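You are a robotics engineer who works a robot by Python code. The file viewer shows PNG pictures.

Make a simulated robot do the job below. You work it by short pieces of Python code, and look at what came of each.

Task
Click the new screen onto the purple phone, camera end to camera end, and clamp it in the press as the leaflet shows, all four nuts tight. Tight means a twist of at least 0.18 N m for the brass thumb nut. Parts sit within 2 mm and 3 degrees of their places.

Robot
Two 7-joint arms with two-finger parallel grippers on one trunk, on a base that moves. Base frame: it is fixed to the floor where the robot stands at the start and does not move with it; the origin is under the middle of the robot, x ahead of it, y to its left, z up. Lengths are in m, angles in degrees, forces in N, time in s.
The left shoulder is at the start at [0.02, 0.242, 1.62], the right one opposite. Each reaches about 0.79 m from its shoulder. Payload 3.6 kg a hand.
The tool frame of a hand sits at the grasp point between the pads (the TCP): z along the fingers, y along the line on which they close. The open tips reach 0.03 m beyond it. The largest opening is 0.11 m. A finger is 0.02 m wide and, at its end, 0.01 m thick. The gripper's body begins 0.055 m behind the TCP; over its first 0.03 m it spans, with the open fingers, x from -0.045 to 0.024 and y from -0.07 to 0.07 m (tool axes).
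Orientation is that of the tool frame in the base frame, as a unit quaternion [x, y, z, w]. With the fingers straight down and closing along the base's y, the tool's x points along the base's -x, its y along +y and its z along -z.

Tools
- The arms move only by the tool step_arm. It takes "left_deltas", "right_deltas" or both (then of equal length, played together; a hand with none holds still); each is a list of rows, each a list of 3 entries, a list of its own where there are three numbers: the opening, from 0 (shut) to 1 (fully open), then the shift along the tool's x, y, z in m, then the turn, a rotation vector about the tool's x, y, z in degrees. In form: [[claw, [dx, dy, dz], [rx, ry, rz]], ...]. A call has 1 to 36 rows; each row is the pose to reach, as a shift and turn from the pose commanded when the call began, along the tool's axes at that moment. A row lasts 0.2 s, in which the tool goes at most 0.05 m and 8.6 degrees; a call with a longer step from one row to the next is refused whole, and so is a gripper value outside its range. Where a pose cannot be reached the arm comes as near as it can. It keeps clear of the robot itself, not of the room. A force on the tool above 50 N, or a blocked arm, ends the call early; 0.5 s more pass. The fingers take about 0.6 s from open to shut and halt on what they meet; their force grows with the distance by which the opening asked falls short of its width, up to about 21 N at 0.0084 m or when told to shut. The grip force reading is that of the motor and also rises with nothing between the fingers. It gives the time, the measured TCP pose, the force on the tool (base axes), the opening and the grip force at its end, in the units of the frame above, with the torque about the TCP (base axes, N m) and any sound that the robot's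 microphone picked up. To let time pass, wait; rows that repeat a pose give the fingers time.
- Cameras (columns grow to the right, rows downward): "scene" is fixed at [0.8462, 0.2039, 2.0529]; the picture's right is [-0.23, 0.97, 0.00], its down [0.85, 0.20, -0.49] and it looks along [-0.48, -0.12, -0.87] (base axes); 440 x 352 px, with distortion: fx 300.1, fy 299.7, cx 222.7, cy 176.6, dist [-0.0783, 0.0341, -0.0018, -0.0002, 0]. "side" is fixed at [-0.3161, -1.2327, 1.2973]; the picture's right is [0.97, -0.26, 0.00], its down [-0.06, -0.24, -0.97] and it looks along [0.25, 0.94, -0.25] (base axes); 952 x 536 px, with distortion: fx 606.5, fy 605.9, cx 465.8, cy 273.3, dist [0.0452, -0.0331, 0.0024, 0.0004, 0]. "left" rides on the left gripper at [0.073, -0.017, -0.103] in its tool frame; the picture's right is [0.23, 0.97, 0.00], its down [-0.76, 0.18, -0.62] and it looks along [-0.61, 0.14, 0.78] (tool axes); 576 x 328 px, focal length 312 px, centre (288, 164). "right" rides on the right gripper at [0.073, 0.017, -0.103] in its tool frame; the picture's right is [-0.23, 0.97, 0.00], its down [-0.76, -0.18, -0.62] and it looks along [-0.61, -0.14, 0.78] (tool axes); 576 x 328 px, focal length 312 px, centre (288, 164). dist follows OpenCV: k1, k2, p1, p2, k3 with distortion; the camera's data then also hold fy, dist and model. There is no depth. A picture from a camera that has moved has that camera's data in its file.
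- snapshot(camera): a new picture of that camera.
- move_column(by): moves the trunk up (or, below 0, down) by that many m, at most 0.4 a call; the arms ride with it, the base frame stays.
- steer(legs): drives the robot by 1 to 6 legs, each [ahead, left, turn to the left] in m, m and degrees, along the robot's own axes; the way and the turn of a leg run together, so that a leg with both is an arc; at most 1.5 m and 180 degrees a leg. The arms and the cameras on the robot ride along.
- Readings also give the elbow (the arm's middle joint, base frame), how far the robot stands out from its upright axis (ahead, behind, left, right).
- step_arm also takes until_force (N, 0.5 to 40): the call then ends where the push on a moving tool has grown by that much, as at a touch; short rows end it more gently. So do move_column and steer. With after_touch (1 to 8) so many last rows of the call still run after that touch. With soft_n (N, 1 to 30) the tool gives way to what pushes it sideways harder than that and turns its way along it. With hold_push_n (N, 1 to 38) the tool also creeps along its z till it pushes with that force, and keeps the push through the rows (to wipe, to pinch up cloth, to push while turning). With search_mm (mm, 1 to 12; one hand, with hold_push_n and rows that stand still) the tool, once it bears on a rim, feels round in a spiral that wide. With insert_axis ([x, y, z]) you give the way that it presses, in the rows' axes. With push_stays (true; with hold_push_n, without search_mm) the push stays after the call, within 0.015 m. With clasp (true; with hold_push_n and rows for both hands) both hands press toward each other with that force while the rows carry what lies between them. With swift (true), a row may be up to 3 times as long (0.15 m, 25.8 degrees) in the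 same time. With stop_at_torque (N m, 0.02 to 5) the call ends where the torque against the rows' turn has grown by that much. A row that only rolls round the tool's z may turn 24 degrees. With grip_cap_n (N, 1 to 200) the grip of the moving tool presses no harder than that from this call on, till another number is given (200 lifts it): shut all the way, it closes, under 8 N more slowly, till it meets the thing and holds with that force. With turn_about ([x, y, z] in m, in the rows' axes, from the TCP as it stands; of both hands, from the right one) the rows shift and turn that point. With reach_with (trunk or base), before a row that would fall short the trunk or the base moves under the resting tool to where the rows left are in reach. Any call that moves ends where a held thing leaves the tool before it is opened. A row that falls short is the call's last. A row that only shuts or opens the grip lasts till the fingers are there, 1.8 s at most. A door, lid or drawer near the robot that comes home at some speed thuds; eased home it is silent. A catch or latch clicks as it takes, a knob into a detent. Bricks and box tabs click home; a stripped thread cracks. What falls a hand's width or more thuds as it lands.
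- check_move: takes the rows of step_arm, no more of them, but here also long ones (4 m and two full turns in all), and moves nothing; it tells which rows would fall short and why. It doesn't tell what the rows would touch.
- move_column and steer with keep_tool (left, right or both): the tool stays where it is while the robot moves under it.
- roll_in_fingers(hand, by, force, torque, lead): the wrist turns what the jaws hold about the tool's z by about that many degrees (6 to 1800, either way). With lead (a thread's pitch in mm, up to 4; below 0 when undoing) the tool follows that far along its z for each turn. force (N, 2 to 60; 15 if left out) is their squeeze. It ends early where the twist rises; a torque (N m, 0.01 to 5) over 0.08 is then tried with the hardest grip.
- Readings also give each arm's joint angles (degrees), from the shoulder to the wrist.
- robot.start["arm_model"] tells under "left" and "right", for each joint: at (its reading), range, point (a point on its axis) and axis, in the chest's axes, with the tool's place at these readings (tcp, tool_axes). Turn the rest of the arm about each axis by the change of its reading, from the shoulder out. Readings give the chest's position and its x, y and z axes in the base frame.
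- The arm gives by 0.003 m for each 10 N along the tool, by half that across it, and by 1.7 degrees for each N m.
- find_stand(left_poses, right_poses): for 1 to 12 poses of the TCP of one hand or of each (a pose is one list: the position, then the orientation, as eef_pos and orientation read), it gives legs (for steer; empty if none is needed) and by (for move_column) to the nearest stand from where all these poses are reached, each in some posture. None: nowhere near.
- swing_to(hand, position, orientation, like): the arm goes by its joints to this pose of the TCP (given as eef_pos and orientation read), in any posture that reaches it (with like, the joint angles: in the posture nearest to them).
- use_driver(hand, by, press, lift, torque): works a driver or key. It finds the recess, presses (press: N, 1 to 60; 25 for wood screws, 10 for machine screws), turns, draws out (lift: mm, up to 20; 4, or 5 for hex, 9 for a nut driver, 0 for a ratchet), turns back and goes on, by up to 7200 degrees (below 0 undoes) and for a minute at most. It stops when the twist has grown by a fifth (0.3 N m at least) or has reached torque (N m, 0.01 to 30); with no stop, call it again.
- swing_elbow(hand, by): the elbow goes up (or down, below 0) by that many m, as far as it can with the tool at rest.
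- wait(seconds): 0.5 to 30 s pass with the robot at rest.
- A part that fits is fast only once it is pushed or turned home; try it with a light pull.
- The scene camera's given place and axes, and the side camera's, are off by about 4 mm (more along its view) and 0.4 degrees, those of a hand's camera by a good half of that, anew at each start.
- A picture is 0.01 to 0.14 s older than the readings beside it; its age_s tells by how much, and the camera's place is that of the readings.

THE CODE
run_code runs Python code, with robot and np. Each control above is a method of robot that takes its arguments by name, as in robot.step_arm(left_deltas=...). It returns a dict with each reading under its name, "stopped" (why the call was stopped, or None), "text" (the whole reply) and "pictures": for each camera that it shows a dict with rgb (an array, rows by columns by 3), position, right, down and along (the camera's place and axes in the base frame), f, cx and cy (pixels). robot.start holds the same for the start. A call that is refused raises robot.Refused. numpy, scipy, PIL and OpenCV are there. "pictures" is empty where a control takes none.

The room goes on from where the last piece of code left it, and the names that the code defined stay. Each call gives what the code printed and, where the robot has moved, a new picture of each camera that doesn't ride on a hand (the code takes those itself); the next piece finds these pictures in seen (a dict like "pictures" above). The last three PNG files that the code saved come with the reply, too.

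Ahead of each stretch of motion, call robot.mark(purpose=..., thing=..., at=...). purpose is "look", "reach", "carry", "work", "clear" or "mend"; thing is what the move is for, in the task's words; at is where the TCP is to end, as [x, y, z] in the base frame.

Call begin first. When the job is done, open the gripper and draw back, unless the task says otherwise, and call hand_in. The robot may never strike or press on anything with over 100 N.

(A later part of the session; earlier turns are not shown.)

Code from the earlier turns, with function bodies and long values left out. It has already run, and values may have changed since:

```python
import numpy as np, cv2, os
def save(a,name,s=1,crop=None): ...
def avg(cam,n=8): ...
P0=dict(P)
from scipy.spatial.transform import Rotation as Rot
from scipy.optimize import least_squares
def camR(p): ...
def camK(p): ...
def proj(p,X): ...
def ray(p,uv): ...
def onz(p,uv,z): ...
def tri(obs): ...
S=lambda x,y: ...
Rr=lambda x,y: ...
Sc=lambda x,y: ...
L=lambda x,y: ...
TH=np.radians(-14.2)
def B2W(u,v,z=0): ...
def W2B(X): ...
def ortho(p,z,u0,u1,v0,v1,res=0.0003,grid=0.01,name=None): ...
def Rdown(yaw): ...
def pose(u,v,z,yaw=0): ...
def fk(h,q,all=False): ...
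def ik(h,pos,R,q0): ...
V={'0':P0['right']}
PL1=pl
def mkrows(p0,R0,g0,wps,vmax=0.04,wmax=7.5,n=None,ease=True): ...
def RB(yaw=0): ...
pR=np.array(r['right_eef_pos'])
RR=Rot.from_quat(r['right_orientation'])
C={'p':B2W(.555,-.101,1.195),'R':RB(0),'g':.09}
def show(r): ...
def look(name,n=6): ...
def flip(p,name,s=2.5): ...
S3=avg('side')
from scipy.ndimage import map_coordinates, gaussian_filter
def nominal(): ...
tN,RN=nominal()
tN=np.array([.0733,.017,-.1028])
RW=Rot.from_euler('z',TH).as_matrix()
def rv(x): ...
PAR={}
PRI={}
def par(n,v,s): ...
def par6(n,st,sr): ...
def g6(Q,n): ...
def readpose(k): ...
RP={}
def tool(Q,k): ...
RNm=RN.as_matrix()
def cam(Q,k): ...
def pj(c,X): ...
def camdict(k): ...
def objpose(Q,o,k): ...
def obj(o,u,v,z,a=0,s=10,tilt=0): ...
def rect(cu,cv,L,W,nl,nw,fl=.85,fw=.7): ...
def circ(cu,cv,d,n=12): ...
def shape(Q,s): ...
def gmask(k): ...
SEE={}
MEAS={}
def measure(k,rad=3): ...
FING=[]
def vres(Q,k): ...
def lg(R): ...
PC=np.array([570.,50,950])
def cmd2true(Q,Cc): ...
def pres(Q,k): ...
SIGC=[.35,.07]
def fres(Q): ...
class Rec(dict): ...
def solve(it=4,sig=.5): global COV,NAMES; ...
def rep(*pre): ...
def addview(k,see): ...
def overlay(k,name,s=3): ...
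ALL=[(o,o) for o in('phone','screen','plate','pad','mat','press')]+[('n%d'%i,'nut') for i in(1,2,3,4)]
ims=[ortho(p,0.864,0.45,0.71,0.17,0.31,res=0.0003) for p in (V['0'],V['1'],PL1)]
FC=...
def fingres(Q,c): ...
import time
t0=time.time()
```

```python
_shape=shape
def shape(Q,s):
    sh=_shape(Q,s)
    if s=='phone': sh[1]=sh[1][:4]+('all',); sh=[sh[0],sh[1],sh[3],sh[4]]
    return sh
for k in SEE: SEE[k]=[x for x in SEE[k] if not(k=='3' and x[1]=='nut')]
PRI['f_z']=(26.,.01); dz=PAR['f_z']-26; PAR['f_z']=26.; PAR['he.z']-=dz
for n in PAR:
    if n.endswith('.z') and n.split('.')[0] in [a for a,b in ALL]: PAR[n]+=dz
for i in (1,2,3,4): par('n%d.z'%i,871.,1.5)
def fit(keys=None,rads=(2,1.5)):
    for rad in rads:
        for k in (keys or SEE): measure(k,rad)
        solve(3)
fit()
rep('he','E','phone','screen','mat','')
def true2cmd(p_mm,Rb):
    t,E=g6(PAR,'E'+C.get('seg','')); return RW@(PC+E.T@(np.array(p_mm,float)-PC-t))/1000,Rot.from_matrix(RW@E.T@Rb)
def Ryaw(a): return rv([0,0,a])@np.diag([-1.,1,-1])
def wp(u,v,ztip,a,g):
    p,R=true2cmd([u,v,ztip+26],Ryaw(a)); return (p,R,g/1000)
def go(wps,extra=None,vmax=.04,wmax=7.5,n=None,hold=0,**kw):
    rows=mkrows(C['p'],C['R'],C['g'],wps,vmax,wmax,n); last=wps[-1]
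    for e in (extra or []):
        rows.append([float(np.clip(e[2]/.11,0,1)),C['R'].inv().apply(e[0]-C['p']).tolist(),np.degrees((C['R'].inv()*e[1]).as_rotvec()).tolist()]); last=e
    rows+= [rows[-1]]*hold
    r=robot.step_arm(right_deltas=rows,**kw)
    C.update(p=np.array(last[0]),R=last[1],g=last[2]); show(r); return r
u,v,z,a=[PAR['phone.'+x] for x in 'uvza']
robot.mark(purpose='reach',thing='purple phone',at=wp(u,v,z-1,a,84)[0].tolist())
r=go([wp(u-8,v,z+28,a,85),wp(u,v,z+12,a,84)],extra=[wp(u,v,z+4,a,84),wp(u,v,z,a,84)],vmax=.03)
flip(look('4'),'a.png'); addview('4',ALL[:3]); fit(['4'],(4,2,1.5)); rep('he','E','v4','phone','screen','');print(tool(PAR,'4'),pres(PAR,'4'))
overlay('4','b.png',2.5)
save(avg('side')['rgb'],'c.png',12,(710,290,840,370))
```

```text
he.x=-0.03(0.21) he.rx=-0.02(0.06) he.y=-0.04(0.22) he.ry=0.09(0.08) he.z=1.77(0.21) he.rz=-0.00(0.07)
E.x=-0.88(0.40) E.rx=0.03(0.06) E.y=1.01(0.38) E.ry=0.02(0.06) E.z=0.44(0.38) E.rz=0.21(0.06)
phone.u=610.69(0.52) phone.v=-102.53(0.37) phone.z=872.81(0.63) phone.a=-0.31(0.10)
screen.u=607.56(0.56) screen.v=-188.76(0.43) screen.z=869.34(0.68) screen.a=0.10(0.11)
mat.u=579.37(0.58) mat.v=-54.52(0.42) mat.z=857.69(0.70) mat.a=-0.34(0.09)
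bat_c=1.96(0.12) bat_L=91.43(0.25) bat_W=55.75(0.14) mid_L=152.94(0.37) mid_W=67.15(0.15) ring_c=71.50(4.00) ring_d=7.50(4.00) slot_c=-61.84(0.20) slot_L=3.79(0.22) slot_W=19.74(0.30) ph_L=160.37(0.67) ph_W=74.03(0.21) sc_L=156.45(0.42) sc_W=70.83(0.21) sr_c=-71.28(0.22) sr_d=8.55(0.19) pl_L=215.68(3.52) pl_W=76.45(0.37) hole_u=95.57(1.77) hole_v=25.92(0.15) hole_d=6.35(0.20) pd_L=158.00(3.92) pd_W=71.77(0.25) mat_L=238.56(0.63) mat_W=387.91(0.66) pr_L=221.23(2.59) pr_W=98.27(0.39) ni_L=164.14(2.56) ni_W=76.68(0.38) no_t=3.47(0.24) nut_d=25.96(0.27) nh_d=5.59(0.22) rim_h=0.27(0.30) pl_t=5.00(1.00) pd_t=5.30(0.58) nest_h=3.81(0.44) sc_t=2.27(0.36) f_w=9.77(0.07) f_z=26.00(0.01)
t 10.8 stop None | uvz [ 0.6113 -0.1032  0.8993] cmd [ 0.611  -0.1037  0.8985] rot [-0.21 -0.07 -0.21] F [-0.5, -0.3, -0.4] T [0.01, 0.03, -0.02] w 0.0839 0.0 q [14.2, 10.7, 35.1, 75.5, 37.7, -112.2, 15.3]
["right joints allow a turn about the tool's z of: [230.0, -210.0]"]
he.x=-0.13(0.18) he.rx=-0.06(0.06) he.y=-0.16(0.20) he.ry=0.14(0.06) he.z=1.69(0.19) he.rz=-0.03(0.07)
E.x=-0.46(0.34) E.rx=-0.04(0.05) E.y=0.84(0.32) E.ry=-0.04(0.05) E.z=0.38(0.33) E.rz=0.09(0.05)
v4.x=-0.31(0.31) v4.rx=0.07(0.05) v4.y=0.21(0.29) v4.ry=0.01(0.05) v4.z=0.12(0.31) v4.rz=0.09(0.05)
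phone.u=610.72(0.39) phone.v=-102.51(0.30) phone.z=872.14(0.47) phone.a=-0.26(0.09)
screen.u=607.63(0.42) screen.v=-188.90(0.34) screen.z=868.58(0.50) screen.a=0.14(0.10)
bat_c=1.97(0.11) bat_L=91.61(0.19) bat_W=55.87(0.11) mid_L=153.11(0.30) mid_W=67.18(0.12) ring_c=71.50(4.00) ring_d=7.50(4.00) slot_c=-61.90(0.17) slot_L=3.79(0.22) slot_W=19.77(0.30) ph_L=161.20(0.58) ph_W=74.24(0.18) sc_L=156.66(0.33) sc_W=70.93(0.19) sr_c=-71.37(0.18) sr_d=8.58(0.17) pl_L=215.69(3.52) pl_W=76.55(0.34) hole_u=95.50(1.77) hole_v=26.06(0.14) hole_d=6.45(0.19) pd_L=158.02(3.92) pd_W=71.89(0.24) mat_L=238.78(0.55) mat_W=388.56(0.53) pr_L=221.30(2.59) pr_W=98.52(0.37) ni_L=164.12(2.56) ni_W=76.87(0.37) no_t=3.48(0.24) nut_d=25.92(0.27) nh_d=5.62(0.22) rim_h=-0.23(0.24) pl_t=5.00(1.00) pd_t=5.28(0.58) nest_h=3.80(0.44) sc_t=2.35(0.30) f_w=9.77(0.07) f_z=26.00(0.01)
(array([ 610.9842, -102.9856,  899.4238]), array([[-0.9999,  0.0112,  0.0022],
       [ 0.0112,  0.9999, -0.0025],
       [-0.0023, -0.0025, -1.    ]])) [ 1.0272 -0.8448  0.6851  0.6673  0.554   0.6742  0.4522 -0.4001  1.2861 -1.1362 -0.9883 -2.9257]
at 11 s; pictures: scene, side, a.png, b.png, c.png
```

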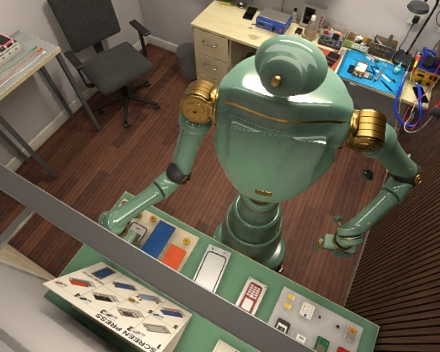

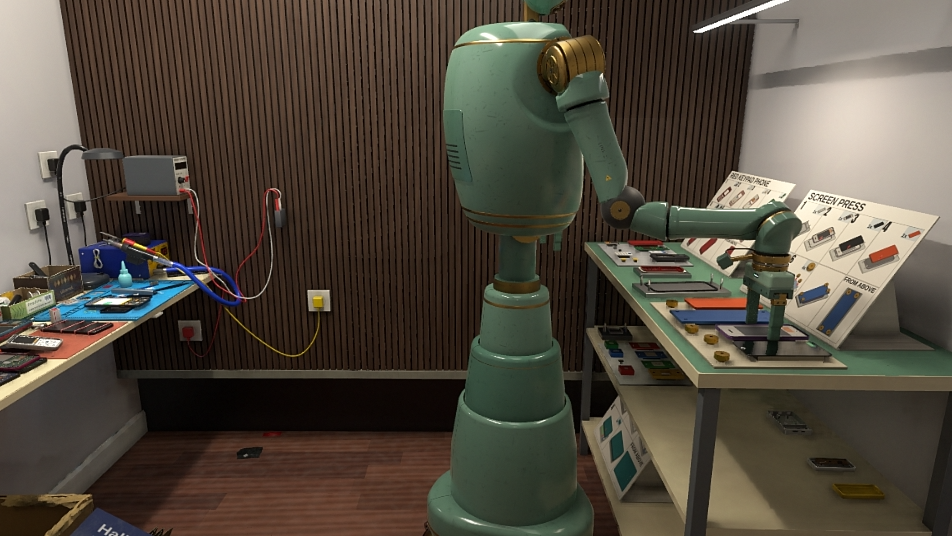

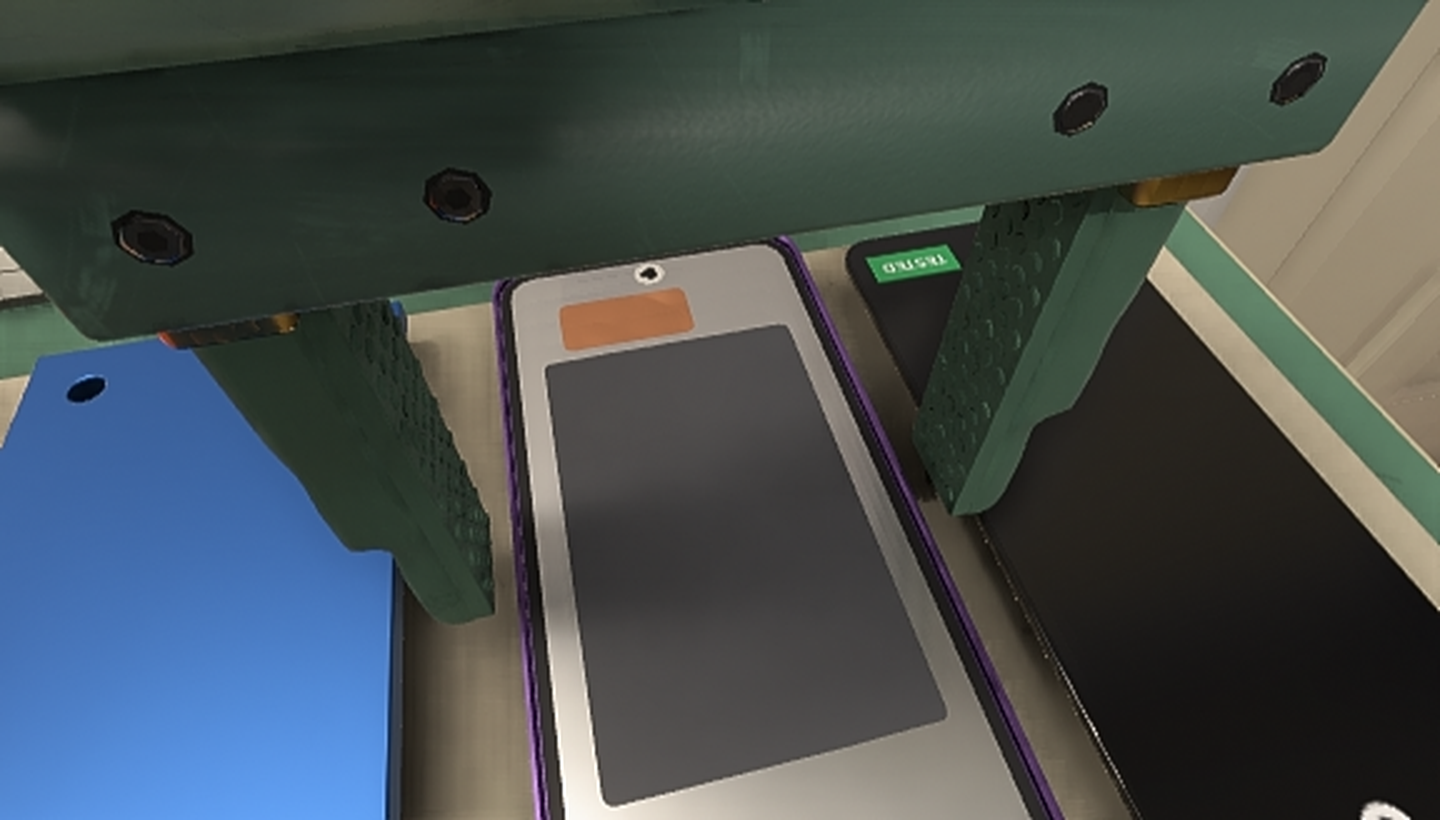

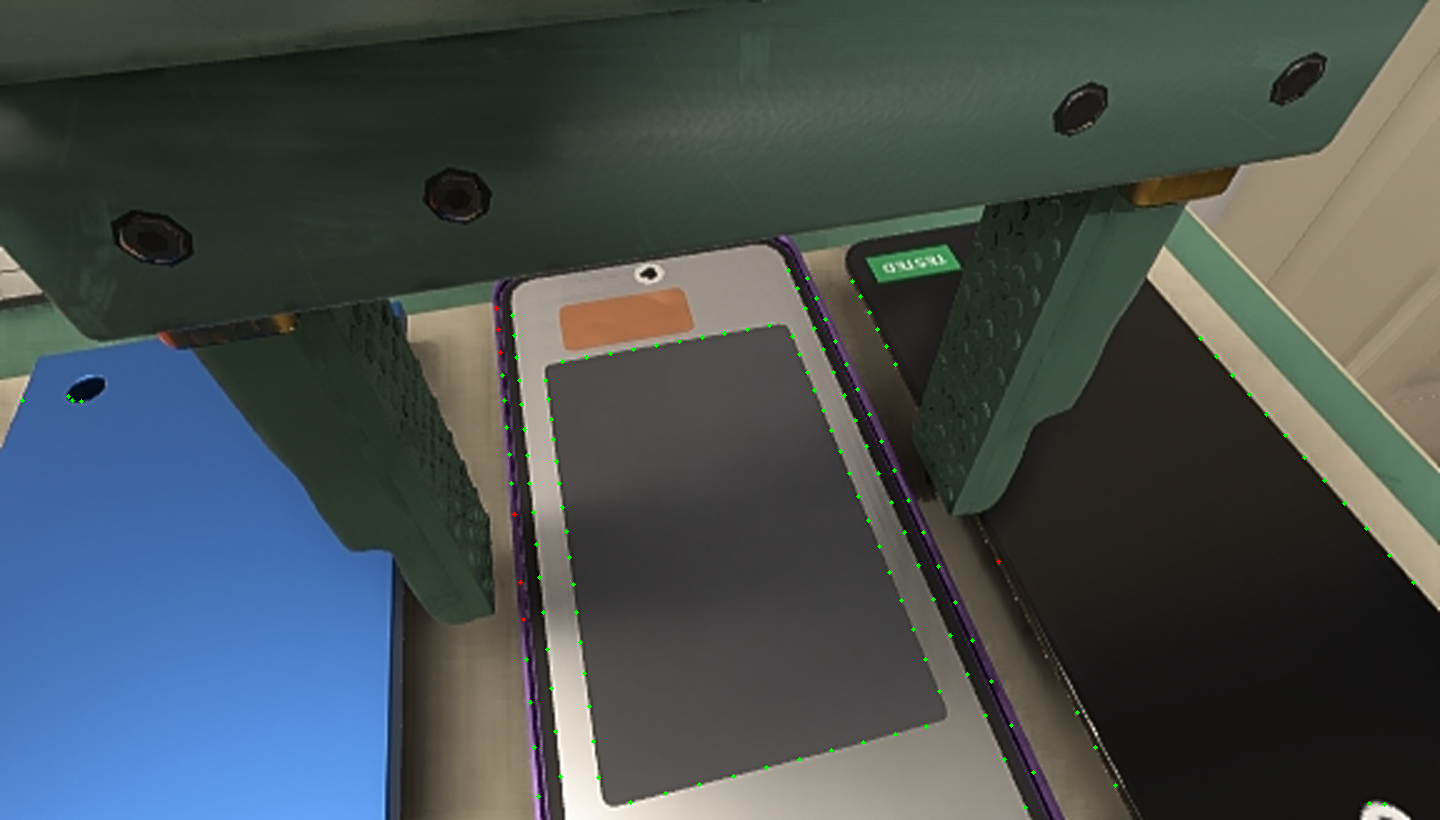

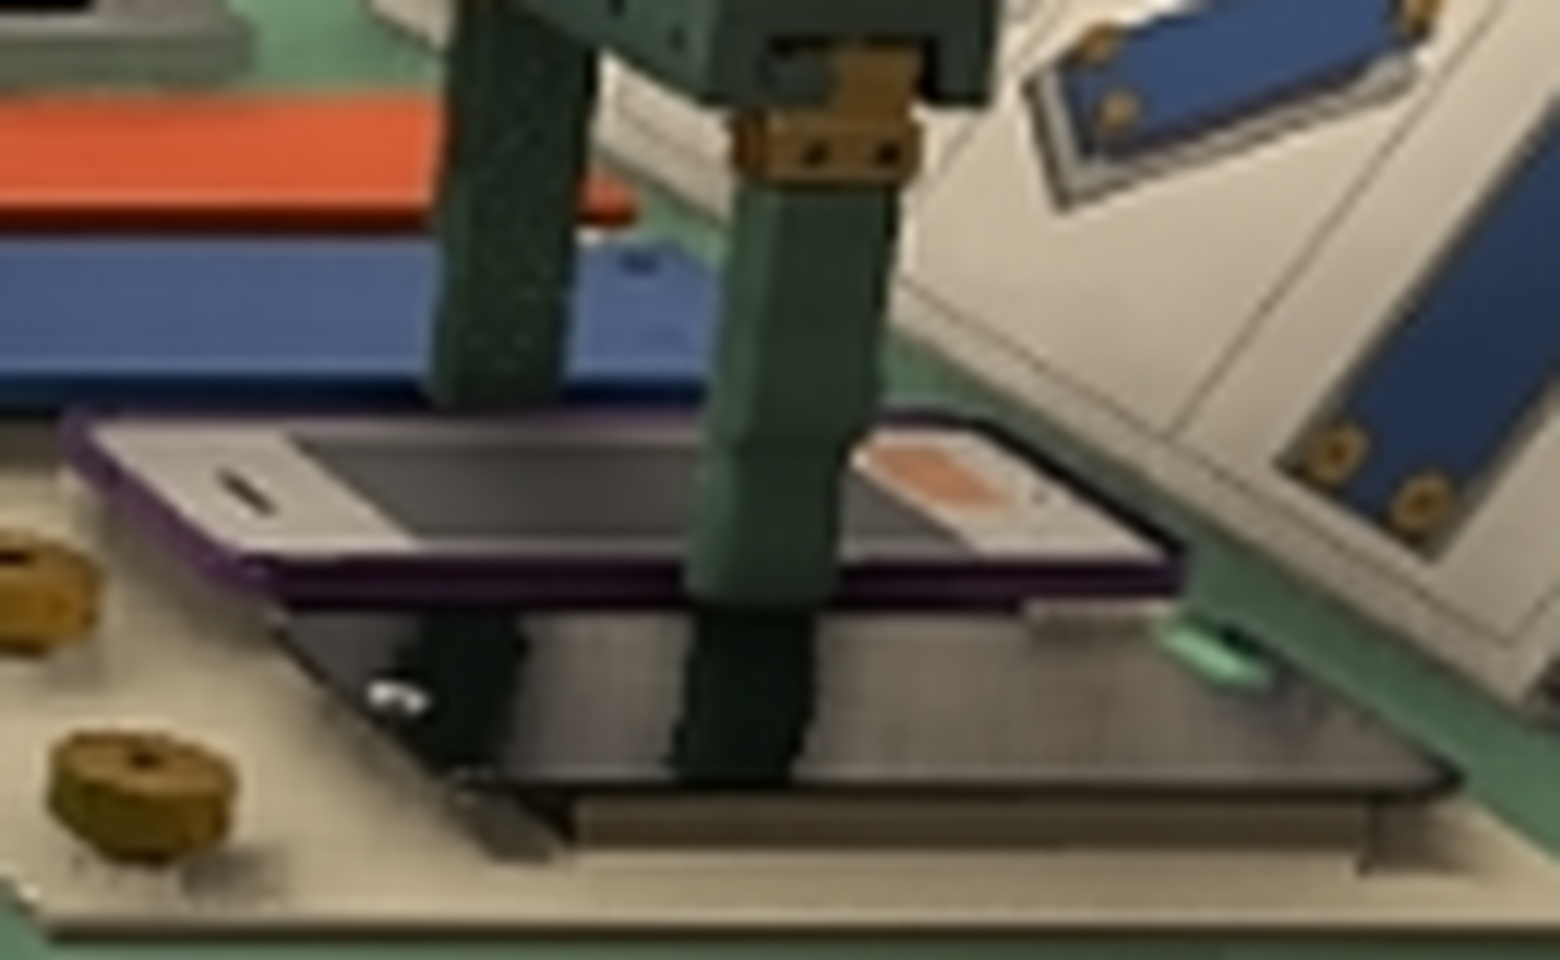

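```python
def op(o,x,y,z=0,k=None):
    t,R=objpose(PAR,o,k); return t+R@np.array([x,y,z])
Q=PAR
c12=lambda x,y:(710+x/12,290+y/12); c9=lambda x,y:(680+x/9,250+y/9); c7=lambda x,y:(625+x/7,265+y/7)
def sidefit():
    pts=[(op('phone',Q['bat_c']-Q['bat_L']/2,Q['bat_W']/2),c12(285,436)),(op('phone',Q['bat_c']-Q['bat_L']/2,-Q['bat_W']/2),c12(420,541)),(op('phone',Q['bat_c']+Q['bat_L']/2,-Q['bat_W']/2),c12(975,546)),
    (op('phone',Q['slot_c'],0),c12(247,492)),(op('screen',Q['sr_c'],0),c12(397,697)),(op('mat',-Q['mat_L']/2,-Q['mat_W']/2),c12(48,922)),(op('mat',Q['mat_L']/2,-Q['mat_W']/2),c9(1507,1052)),(op('mat',-Q['mat_L']/2,Q['mat_W']/2),c7(173,261)),
    (op('plate',Q['hole_u'],Q['hole_v']),c9(750,556)),(op('plate',Q['hole_u'],-Q['hole_v']),c9(852,625)),(op('press',Q['pr_L']/2,-Q['pr_W']/2),c7(745,192))]
    def mk(x):
        p=dict(P0['side']); R=rv(x[3:])@camR(p); p.update(position=p['position']+x[:3]/1000,right=R[:,0],down=R[:,1],along=R[:,2]); return p
    def f(x): return np.r_[np.concatenate([(proj(mk(x),RW@X/1000)-uv)/.25 for X,uv in pts]),x[:3]/5,x[3:]/.4]
    s=least_squares(f,np.zeros(6)); print(s.x,(s.fun[:-6]*.25).round(2)); return mk(s.x)
SD=sidefit()
def sz(X,row):  # height at which the vertical through X meets this picture row
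    zs=np.linspace(840,920,801); uv=proj(SD,B2W(X[0]/1000,X[1]/1000,zs/1000)); i=np.argmin(abs(uv[:,1]-row)); return zs[i],uv[i,0]
def vortho(img,o,y,x0,x1,z0=850,z1=900,res=.15,p=None):
    p=p or SD; t,R=objpose(PAR,o,None); xs=np.arange(x0,x1,res); zs=np.arange(z1,z0,-res); Xg,Zg=np.meshgrid(xs,zs)
    X=t*[1,1,0]+np.stack([Xg,Xg*0+y,Zg],-1)@R.T; uv=(proj(p,X@RW.T/1000)-.5).astype(np.float32)
    im=cv2.remap(img,uv[...,0],uv[...,1],cv2.INTER_CUBIC); im=(255*(im/255.)**.7).astype(np.uint8)
    for z in range(z0,z1,2):
        yy=int((z1-z)/res)
        for xx in range(30,im.shape[1],100): cv2.line(im,(xx,yy),(xx+(14 if z%10==0 else 5),yy),(0,255,255),1)
        cv2.putText(im,str(z),(0,yy+4),0,.35,(255,255,0),1)
    for x in range(int(np.ceil(x0/10))*10,x1,10):
        xx=int((x-x0)/res); cv2.line(im,(xx,0),(xx,8),(0,255,255),1); cv2.putText(im,str(x),(xx-10,20),0,.35,(255,255,0),1)
    return im
img=P0['side']['rgb']
save(np.vstack([vortho(img,'phone',-37.3,-115,115,854,884),vortho(img,'screen',-35.4,-115,115,854,880),vortho(img,'press',-41.5,-115,115,850,880),vortho(img,'press',-26,-115,115,856,900),vortho(img,'pad',-36,-115,115,860,880),vortho(img,'plate',-38.3,-115,115,860,880)]),'a.png')
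print(proj(SD,RW@(tool(PAR,'4')[0]+tool(PAR,'4')[1]@[0,42,26])/1000),c12(505,403))
save(np.hstack([vortho(img,n,0,-25,25,850,882,res=.12) for n in ('n1','n2','n3','n4')]),'b.png')
```

```text
[ 2.5373 -5.0562  1.9121 -0.1403  0.0827  0.2398] [-0.6  -0.1   0.3   0.57  0.57  0.3  -0.45 -0.18 -0.01  0.18  0.13 -0.55  0.2  -0.    0.39  0.2  -0.44 -0.01 -0.16 -0.09  0.04 -0.33]
[751.7658 323.5982] (752.0833333333334, 323.5833333333333)
at 11 s; pictures: a.png, b.png
```

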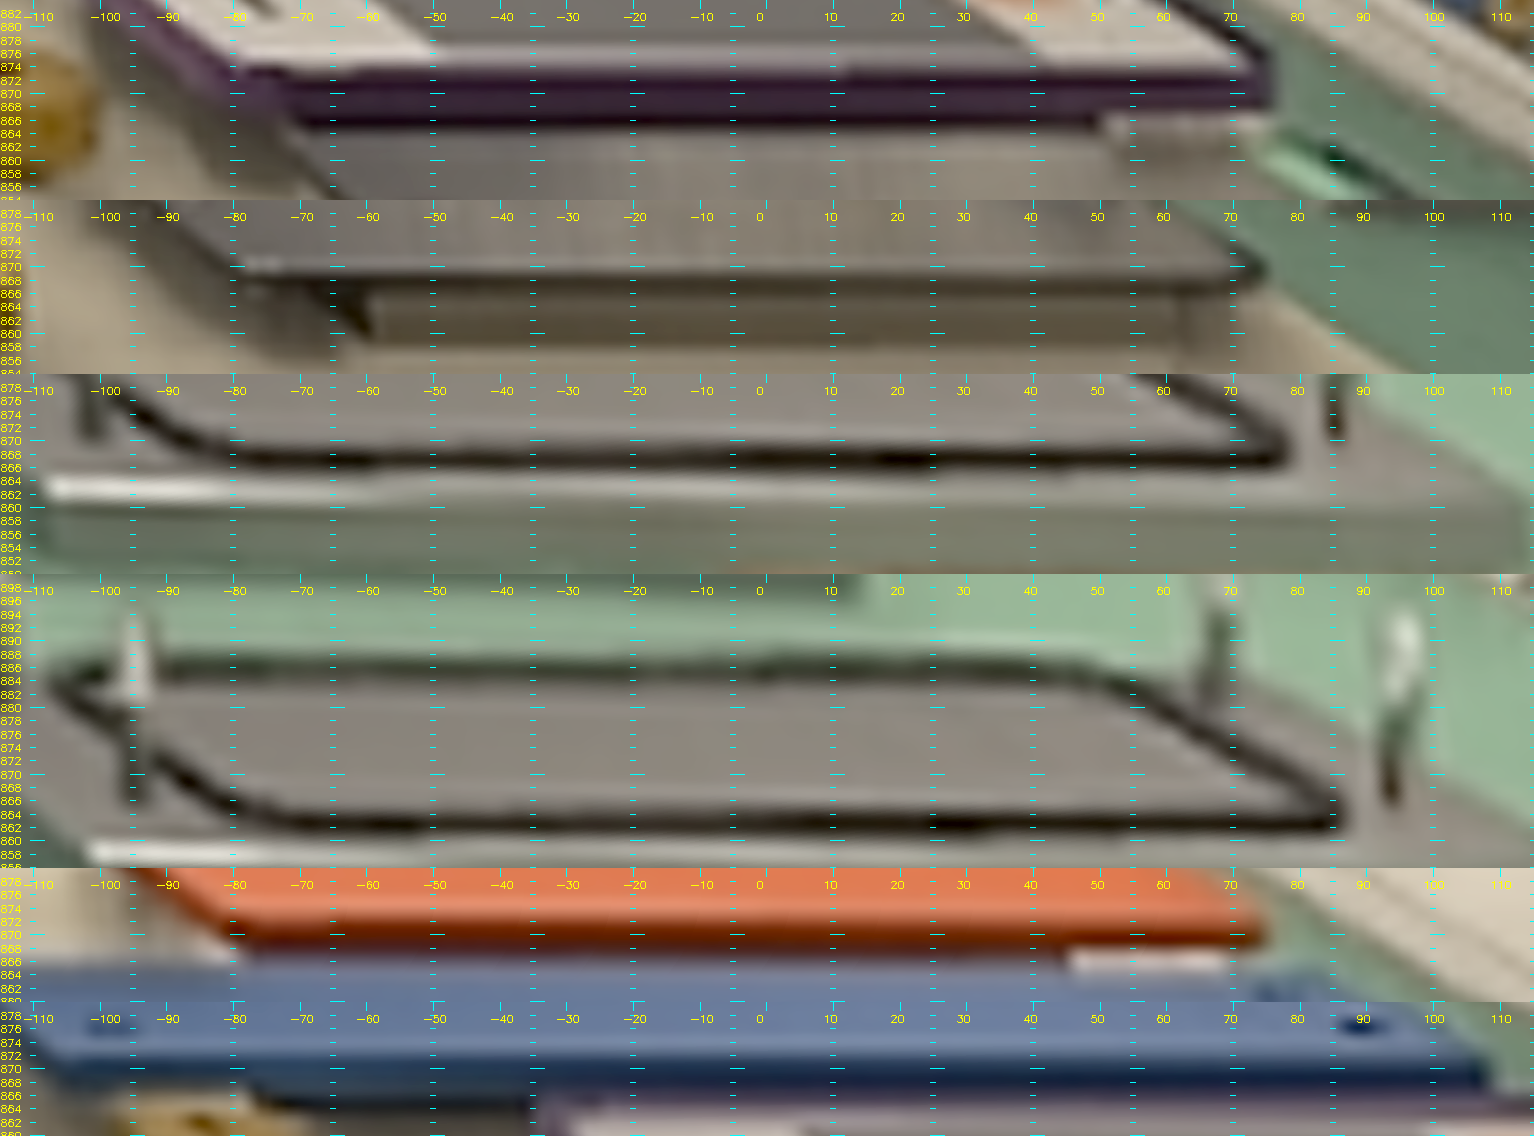

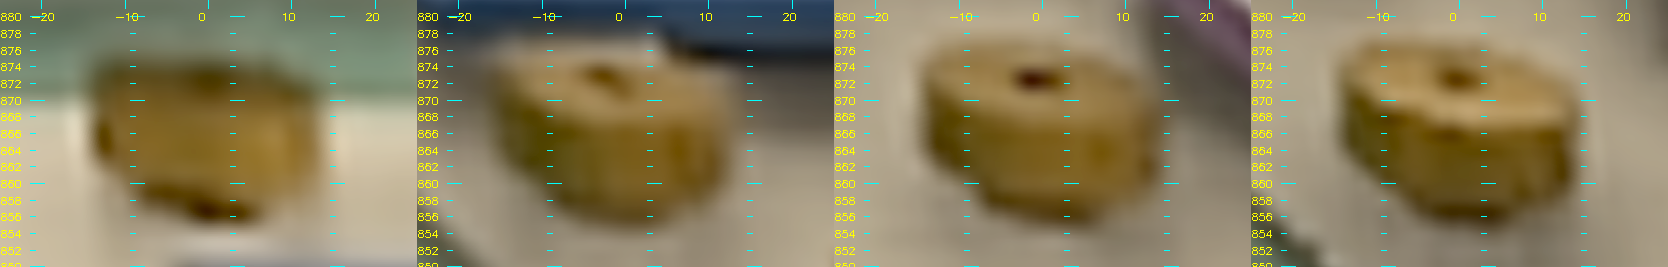

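```python
SIGC[:]=[.45,.15]
u,v,z,a=[PAR['phone.'+x] for x in 'uvza']
r=go([wp(u,v,870.3,a,84)],n=1,extra=[wp(u,v,870.3,a,0)])
flip(look('5'),'a.png'); addview('5',[('Hph','phone'),('screen','screen'),('plate','plate')]); obj('Hph',0,0,-24.2,0,3,tilt=1)
fit(['5'],(3,2,1.5)); rep('Hph');print(tool(PAR,'5')[0],pres(PAR,'5'))
if 0.068<r['right_grip_width']<0.077:
    pu,pv,pz,pa=[PAR['press.'+x] for x in 'uvza']
    robot.mark(purpose='carry',thing='purple phone',at=wp(pu,pv,pz+3.5,pa,0)[0].tolist())
    r=go([wp(u,v,895,a,0),wp(u-10,v+30,922,a,0),wp(548,140,925,pa,0)],vmax=.035)
    flip(look('6'),'b.png')
```

```text
t 11.9 stop None | uvz [ 0.6114 -0.103   0.8979] cmd [ 0.6109 -0.1034  0.8958] rot [ 0.18 -0.06 -0.04] F [-1.0, 0.8, 3.2] T [0.07, 0.03, 0.03] w 0.0745 21.3 q [14.3, 11.0, 35.1, 74.6, 38.1, -111.7, 14.6]
["right joints allow a turn about the tool's z of: [230.0, -210.0]"]
Hph.u=-0.40(0.21) Hph.v=-0.24(0.09) Hph.z=-24.61(0.30) Hph.a=0.12(0.09) Hph.ru=-0.20(0.38) Hph.rv=0.00(0.14)
[ 610.926  -102.9664  897.0141] [-0.3809  1.0775 -0.0973 -0.5474 -0.1915 -0.3123  0.0994 -0.683   1.053   1.5995  0.2921 -0.1889]
t 14.7 stop None | uvz [0.5493 0.1405 0.9496] cmd [0.5483 0.1393 0.9503] rot [-0.23  0.07 -0.05] F [-0.1, 0.8, -1.2] T [0.03, 0.02, -0.02] w 0.0746 20.6 q [3.1, -4.8, 3.0, 104.6, 44.9, -134.7, 55.9]
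["right joints allow a turn about the tool's z of: [0.0, -260.0]"]
at 15 s; pictures: scene, side, a.png, b.png
```

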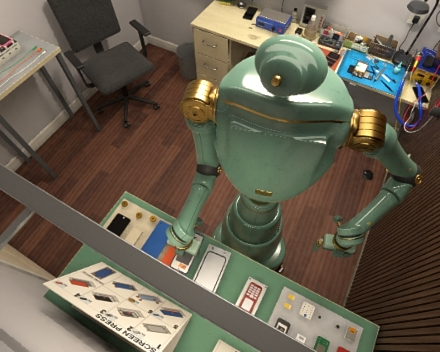

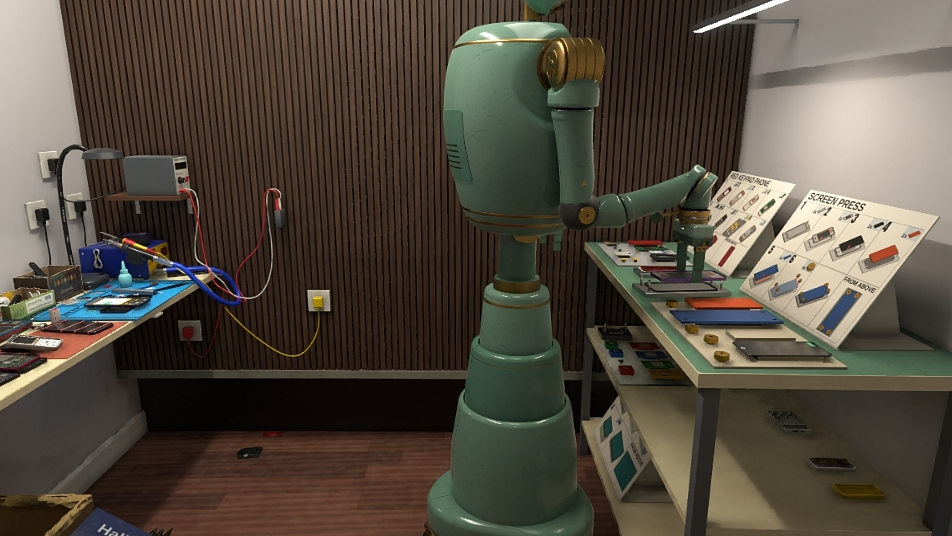

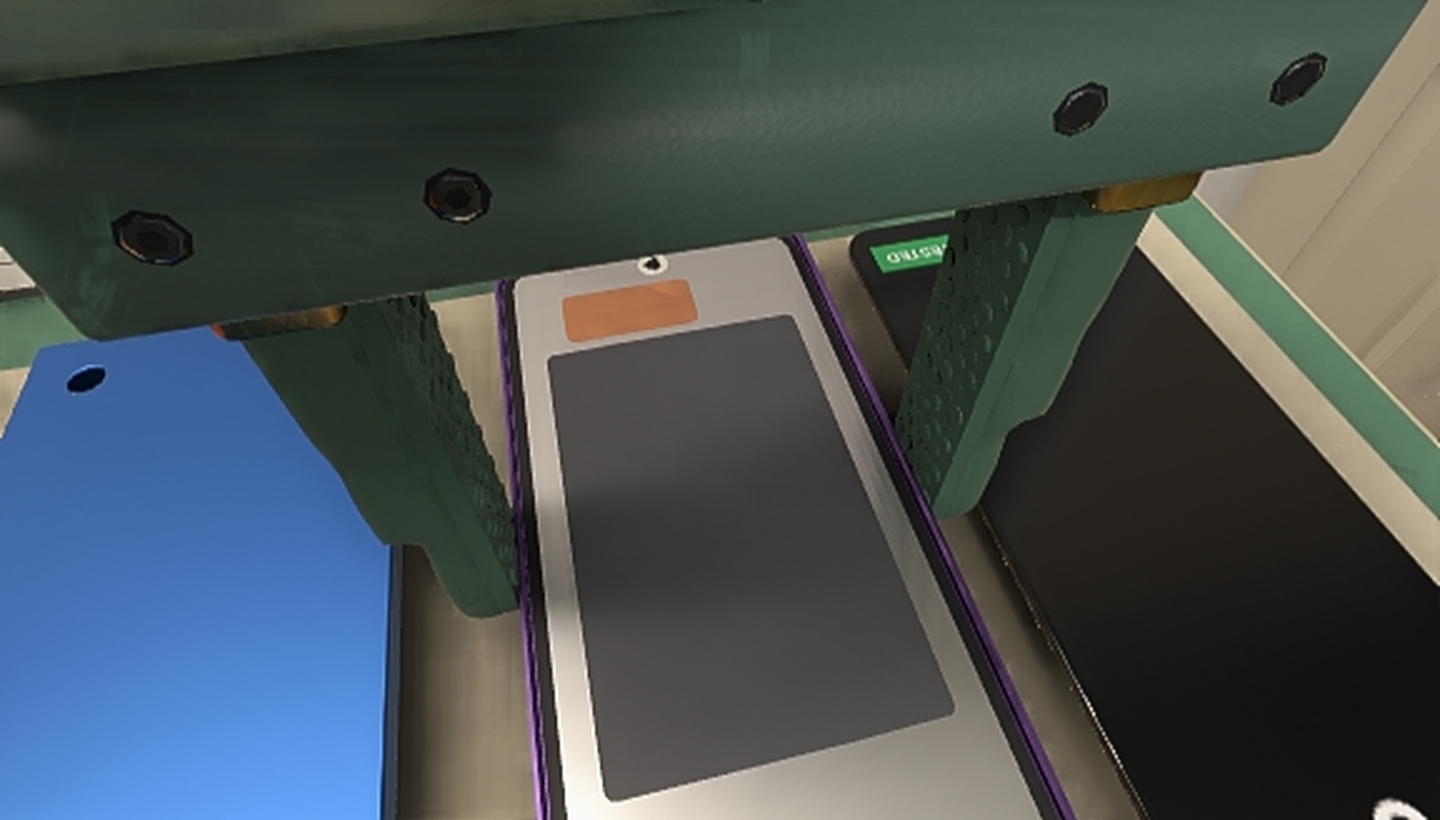

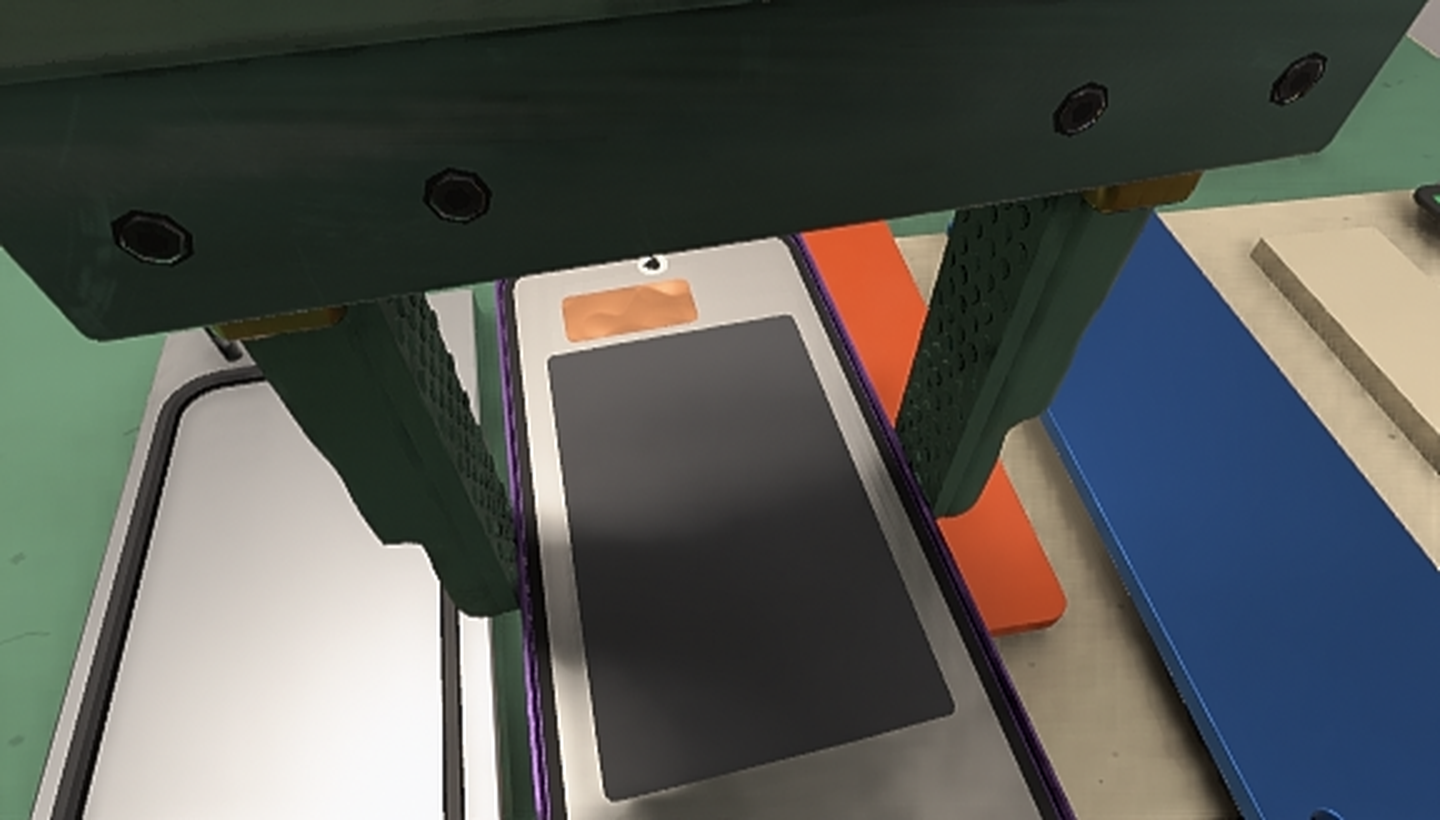

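```python
def cons(Q,c):
    d=Q['mid_L']-Q['mid_W']
    return np.array([(Q['ni_L']-Q['ni_W']-d)/.2,(Q['sc_L']-Q['sc_W']-d)/.2,(Q['ph_L']-Q['ph_W']-d)/.2,(Q['pd_L']-Q['pd_W']-d)/1.5,(Q['pr_L']-Q['pl_L'])/5]+[(Q['n%d.z'%i]-Q['n4.z'])/.2 for i in (1,2,3)])
FING[:]=[fingres,cons]
addview('6',[('Hph','phone'),('press','press'),('plate','plate'),('pad','pad')])
fit(['6'],(3,2,1.5)); rep('he','E','Hph','press','pad','plate','');print(tool(PAR,'6')[0],pres(PAR,'6'))
overlay('6','a.png',2.5)
def oortho(k,o,z,x0,x1,y0,y1,res=.2,grid=10,p=None,ko=None):
    t,R=objpose(PAR,o,ko or k); xs=np.arange(x1,x0,-res); ys=np.arange(y1,y0,-res); Y,X=np.meshgrid(ys,xs)
    Xw=t+np.stack([X,Y,X*0+z],-1)@R.T
    uv=((pj(cam(PAR,k),Xw) if p is None else proj(p,Xw@RW.T/1000))-.5).astype(np.float32)
    im=cv2.remap((p or V[k])['rgb'],uv[...,0],uv[...,1],cv2.INTER_CUBIC); o_=im.copy()
    for x in np.arange(np.ceil(x0/grid),x1/grid)*grid: cv2.line(o_,(0,round((x1-x)/res)),(im.shape[1],round((x1-x)/res)),(0,255,255),1)
    for y in np.arange(np.ceil(y0/grid),y1/grid)*grid: cv2.line(o_,(round((y1-y)/res),0),(round((y1-y)/res),im.shape[0]),(0,255,255),1)
    im=cv2.addWeighted(im,.75,o_,.25,0)
    for x in np.arange(np.ceil(x0/grid),x1/grid)*grid: cv2.putText(im,'%g'%x,(0,round((x1-x)/res)+4),0,.4,(255,255,0),1)
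    for y in np.arange(np.ceil(y0/grid),y1/grid)*grid: cv2.putText(im,'%g'%y,(round((y1-y)/res)-10,12),0,.4,(255,255,0),1)
    return im
save(np.hstack([oortho(k,'press',0,-60,120,-55,55,res=.2) for k in '612']),'b.png')
```

```text
he.x=-0.01(0.17) he.rx=-0.03(0.05) he.y=-0.04(0.19) he.ry=0.08(0.06) he.z=1.78(0.19) he.rz=0.00(0.07)
E.x=-0.21(0.31) E.rx=-0.05(0.06) E.y=0.82(0.28) E.ry=-0.06(0.06) E.z=0.48(0.29) E.rz=0.04(0.06)
Hph.u=-0.28(0.19) Hph.v=-0.23(0.08) Hph.z=-24.74(0.27) Hph.a=0.08(0.08) Hph.ru=-0.44(0.28) Hph.rv=-0.01(0.11)
press.u=572.14(0.57) press.v=246.95(0.47) press.z=864.09(0.61) press.a=4.59(0.11)
pad.u=616.79(0.40) pad.v=91.01(0.29) pad.z=871.20(0.52) pad.a=1.07(0.12)
plate.u=578.40(1.49) plate.v=-4.05(0.28) plate.z=872.16(0.42) plate.a=-0.42(0.11)
bat_c=1.94(0.11) bat_L=91.71(0.17) bat_W=55.92(0.09) mid_L=153.22(0.26) mid_W=67.17(0.11) ring_c=71.50(4.00) ring_d=7.50(4.00) slot_c=-62.00(0.16) slot_L=3.79(0.22) slot_W=19.78(0.30) ph_L=160.47(0.35) ph_W=74.30(0.16) sc_L=156.77(0.29) sc_W=70.87(0.18) sr_c=-71.47(0.17) sr_d=8.55(0.17) pl_L=217.32(2.89) pl_W=76.77(0.30) hole_u=96.32(1.45) hole_v=26.03(0.13) hole_d=6.53(0.18) pd_L=157.13(0.67) pd_W=71.88(0.23) mat_L=238.93(0.53) mat_W=388.59(0.47) pr_L=220.50(0.71) pr_W=98.27(0.28) ni_L=163.13(0.39) ni_W=77.08(0.25) no_t=3.36(0.15) nut_d=25.91(0.27) nh_d=5.62(0.22) rim_h=-0.25(0.20) pl_t=5.00(1.00) pd_t=5.37(0.55) nest_h=4.61(0.23) sc_t=2.57(0.29) f_w=9.77(0.07) f_z=26.00(0.01)
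[547.9689 140.4217 950.4724] [ 1.7413 -1.7092 -0.1666 -0.1163 -0.744  -0.2967 -0.1805  0.5972 -0.4593 -1.7574  0.3149 -0.7223]
at 15 s; pictures: a.png, b.png
```

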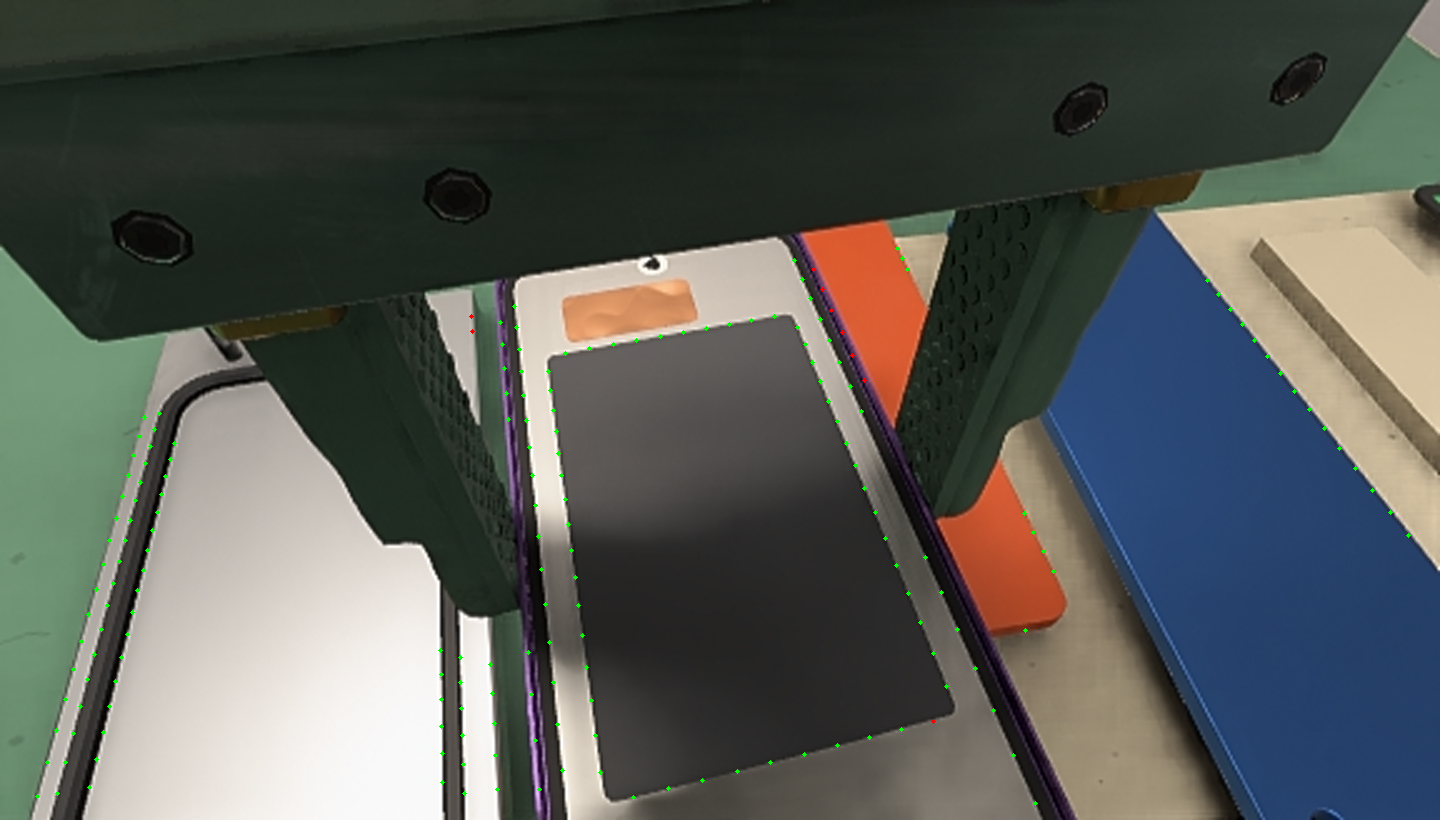

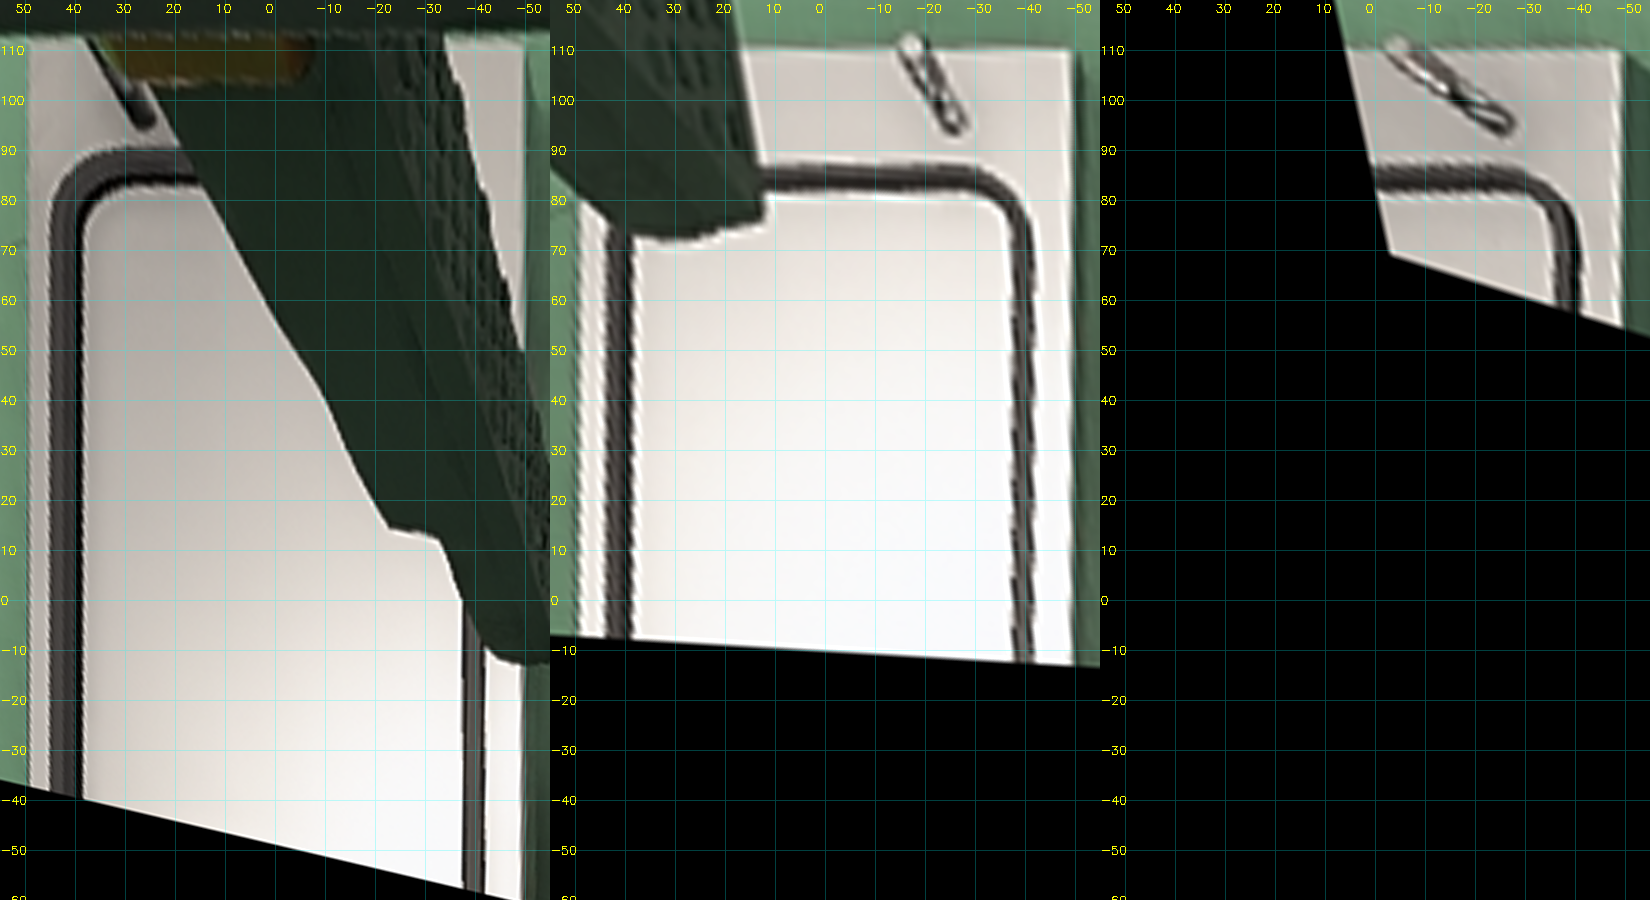

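```python
def corners(L,W,r,n=5):
    X=[];N=[]
    for a in (1,-1):
        for b in (1,-1):
            t=np.linspace(0.05,np.pi/2-.05,n); nn=np.c_[a*np.cos(t),b*np.sin(t)]; N.append(nn); X.append(nn*r+[a*(L/2-r),b*(W/2-r)])
    return np.vstack(X),np.vstack(N)
par('ni_r',10.5,2);par('pd_r',6.,3);par('sc_r',7.5,2)
_shape2=shape
def shape(Q,s):
    sh=_shape2(Q,s)
    if s=='press':
        i=corners(Q['ni_L'],Q['ni_W'],Q['ni_r']);o=corners(Q['ni_L']+2*Q['no_t'],Q['ni_W']+2*Q['no_t'],Q['ni_r']+Q['no_t'])
        sh+=[(*i,0,-1,'hid'),(*i,Q['nest_h'],-1,'vis'),(*o,Q['nest_h'],1,'hid'),(*o,0,1,'vis')]
    return sh
def gmask(k):
    m=np.zeros((328,576),np.uint8)
    cv2.fillPoly(m,[np.int32([[576-x/2.5,328-y/2.5] for x,y in [(0,0),(1440,0),(1430,5),(1325,150),(100,342),(0,250)]])],1)
    w=V[k]['r']['right_grip_width']*500; p,R=tool(PAR,k); c=cam(PAR,k)
    for s in(1,-1):
        for prof in ([(w,26),(w+6,26),(w+9,23),(w+10,4),(w,4)],[(w,5),(w+14,3),(w+15,-18),(w,-18)],[(w,-18),(w+15,-18),(w+15,-50),(w,-50)],[(w,-42),(w+19,-42),(w+19,-55),(w,-55)]):
            X=np.array([[x,s*y,z] for x in(-10.7,10.7) for y,z in prof])
            cv2.fillConvexPoly(m,cv2.convexHull(np.int32(pj(c,p+X@R.T))),1)
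    for o,s in SEE[k]:
        if o.startswith('H'):
            L_,W_,T_=dict(phone=(161,75,6),screen=(157,71,2),pad=(158,72,5),plate=(216,77,5),nut=(26,26,13))[s]
            t,Ro=objpose(PAR,o,k); X=np.array([[a*L_/2,b*W_/2,z] for a in(1,-1) for b in (1,-1) for z in (1,-T_)])
            m2=np.zeros_like(m); cv2.fillConvexPoly(m2,cv2.convexHull(np.int32(pj(c,t+X@Ro.T))),2); m|=m2
    k5=np.ones((5,5),np.uint8)
    return cv2.dilate(m&1,k5)|cv2.dilate(m&2,k5)
fit(None,(2.5,2,1.5)); rep('he','E','Hph','press','pad','plate','');print(tool(PAR,'6')[0],pres(PAR,'6'))
overlay('6','a.png',2.5)
im=V['6']['rgb'].copy(); im[...,2]=np.where(gmask('6')&1,120,im[...,2]); flip({'rgb':im},'b.png')
```

```text
he.x=-0.04(0.17) he.rx=0.00(0.05) he.y=0.10(0.17) he.ry=0.09(0.05) he.z=1.80(0.19) he.rz=0.04(0.06)
E.x=-0.27(0.30) E.rx=-0.07(0.06) E.y=0.80(0.28) E.ry=-0.05(0.06) E.z=0.46(0.29) E.rz=0.06(0.06)
Hph.u=-0.25(0.19) Hph.v=-0.21(0.08) Hph.z=-24.75(0.27) Hph.a=0.05(0.07) Hph.ru=-0.45(0.28) Hph.rv=-0.01(0.11)
press.u=572.53(0.50) press.v=246.69(0.44) press.z=864.32(0.56) press.a=4.51(0.10)
pad.u=616.73(0.37) pad.v=90.90(0.29) pad.z=871.20(0.50) pad.a=1.10(0.11)
plate.u=580.09(0.32) plate.v=-4.21(0.26) plate.z=872.04(0.40) plate.a=-0.43(0.09)
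bat_c=1.92(0.10) bat_L=91.71(0.16) bat_W=55.92(0.09) mid_L=153.26(0.25) mid_W=67.18(0.10) ring_c=71.50(4.00) ring_d=7.50(4.00) slot_c=-62.02(0.16) slot_L=3.80(0.22) slot_W=19.78(0.30) ph_L=160.55(0.34) ph_W=74.34(0.16) sc_L=156.80(0.29) sc_W=70.87(0.18) sr_c=-71.50(0.17) sr_d=8.56(0.17) pl_L=214.67(0.45) pl_W=76.95(0.24) hole_u=94.90(0.17) hole_v=25.97(0.10) hole_d=6.78(0.12) pd_L=157.80(0.47) pd_W=71.82(0.23) mat_L=239.01(0.50) mat_W=388.48(0.46) pr_L=220.28(0.65) pr_W=98.12(0.25) ni_L=162.99(0.37) ni_W=76.90(0.22) no_t=3.38(0.13) nut_d=25.96(0.26) nh_d=5.58(0.22) rim_h=-0.28(0.20) pl_t=5.00(1.00) pd_t=5.18(0.50) nest_h=4.51(0.20) sc_t=2.62(0.29) f_w=9.77(0.07) f_z=26.00(0.01) ni_r=11.85(0.50) pd_r=6.00(3.00) sc_r=7.50(2.00)
[547.6856 140.3929 950.3848] [ 1.4511 -1.7459 -0.2204 -0.3093 -0.3819 -0.0381 -0.6141  0.5981 -0.5661 -1.783   0.5269 -0.6389]
at 15 s; pictures: a.png, b.png
```

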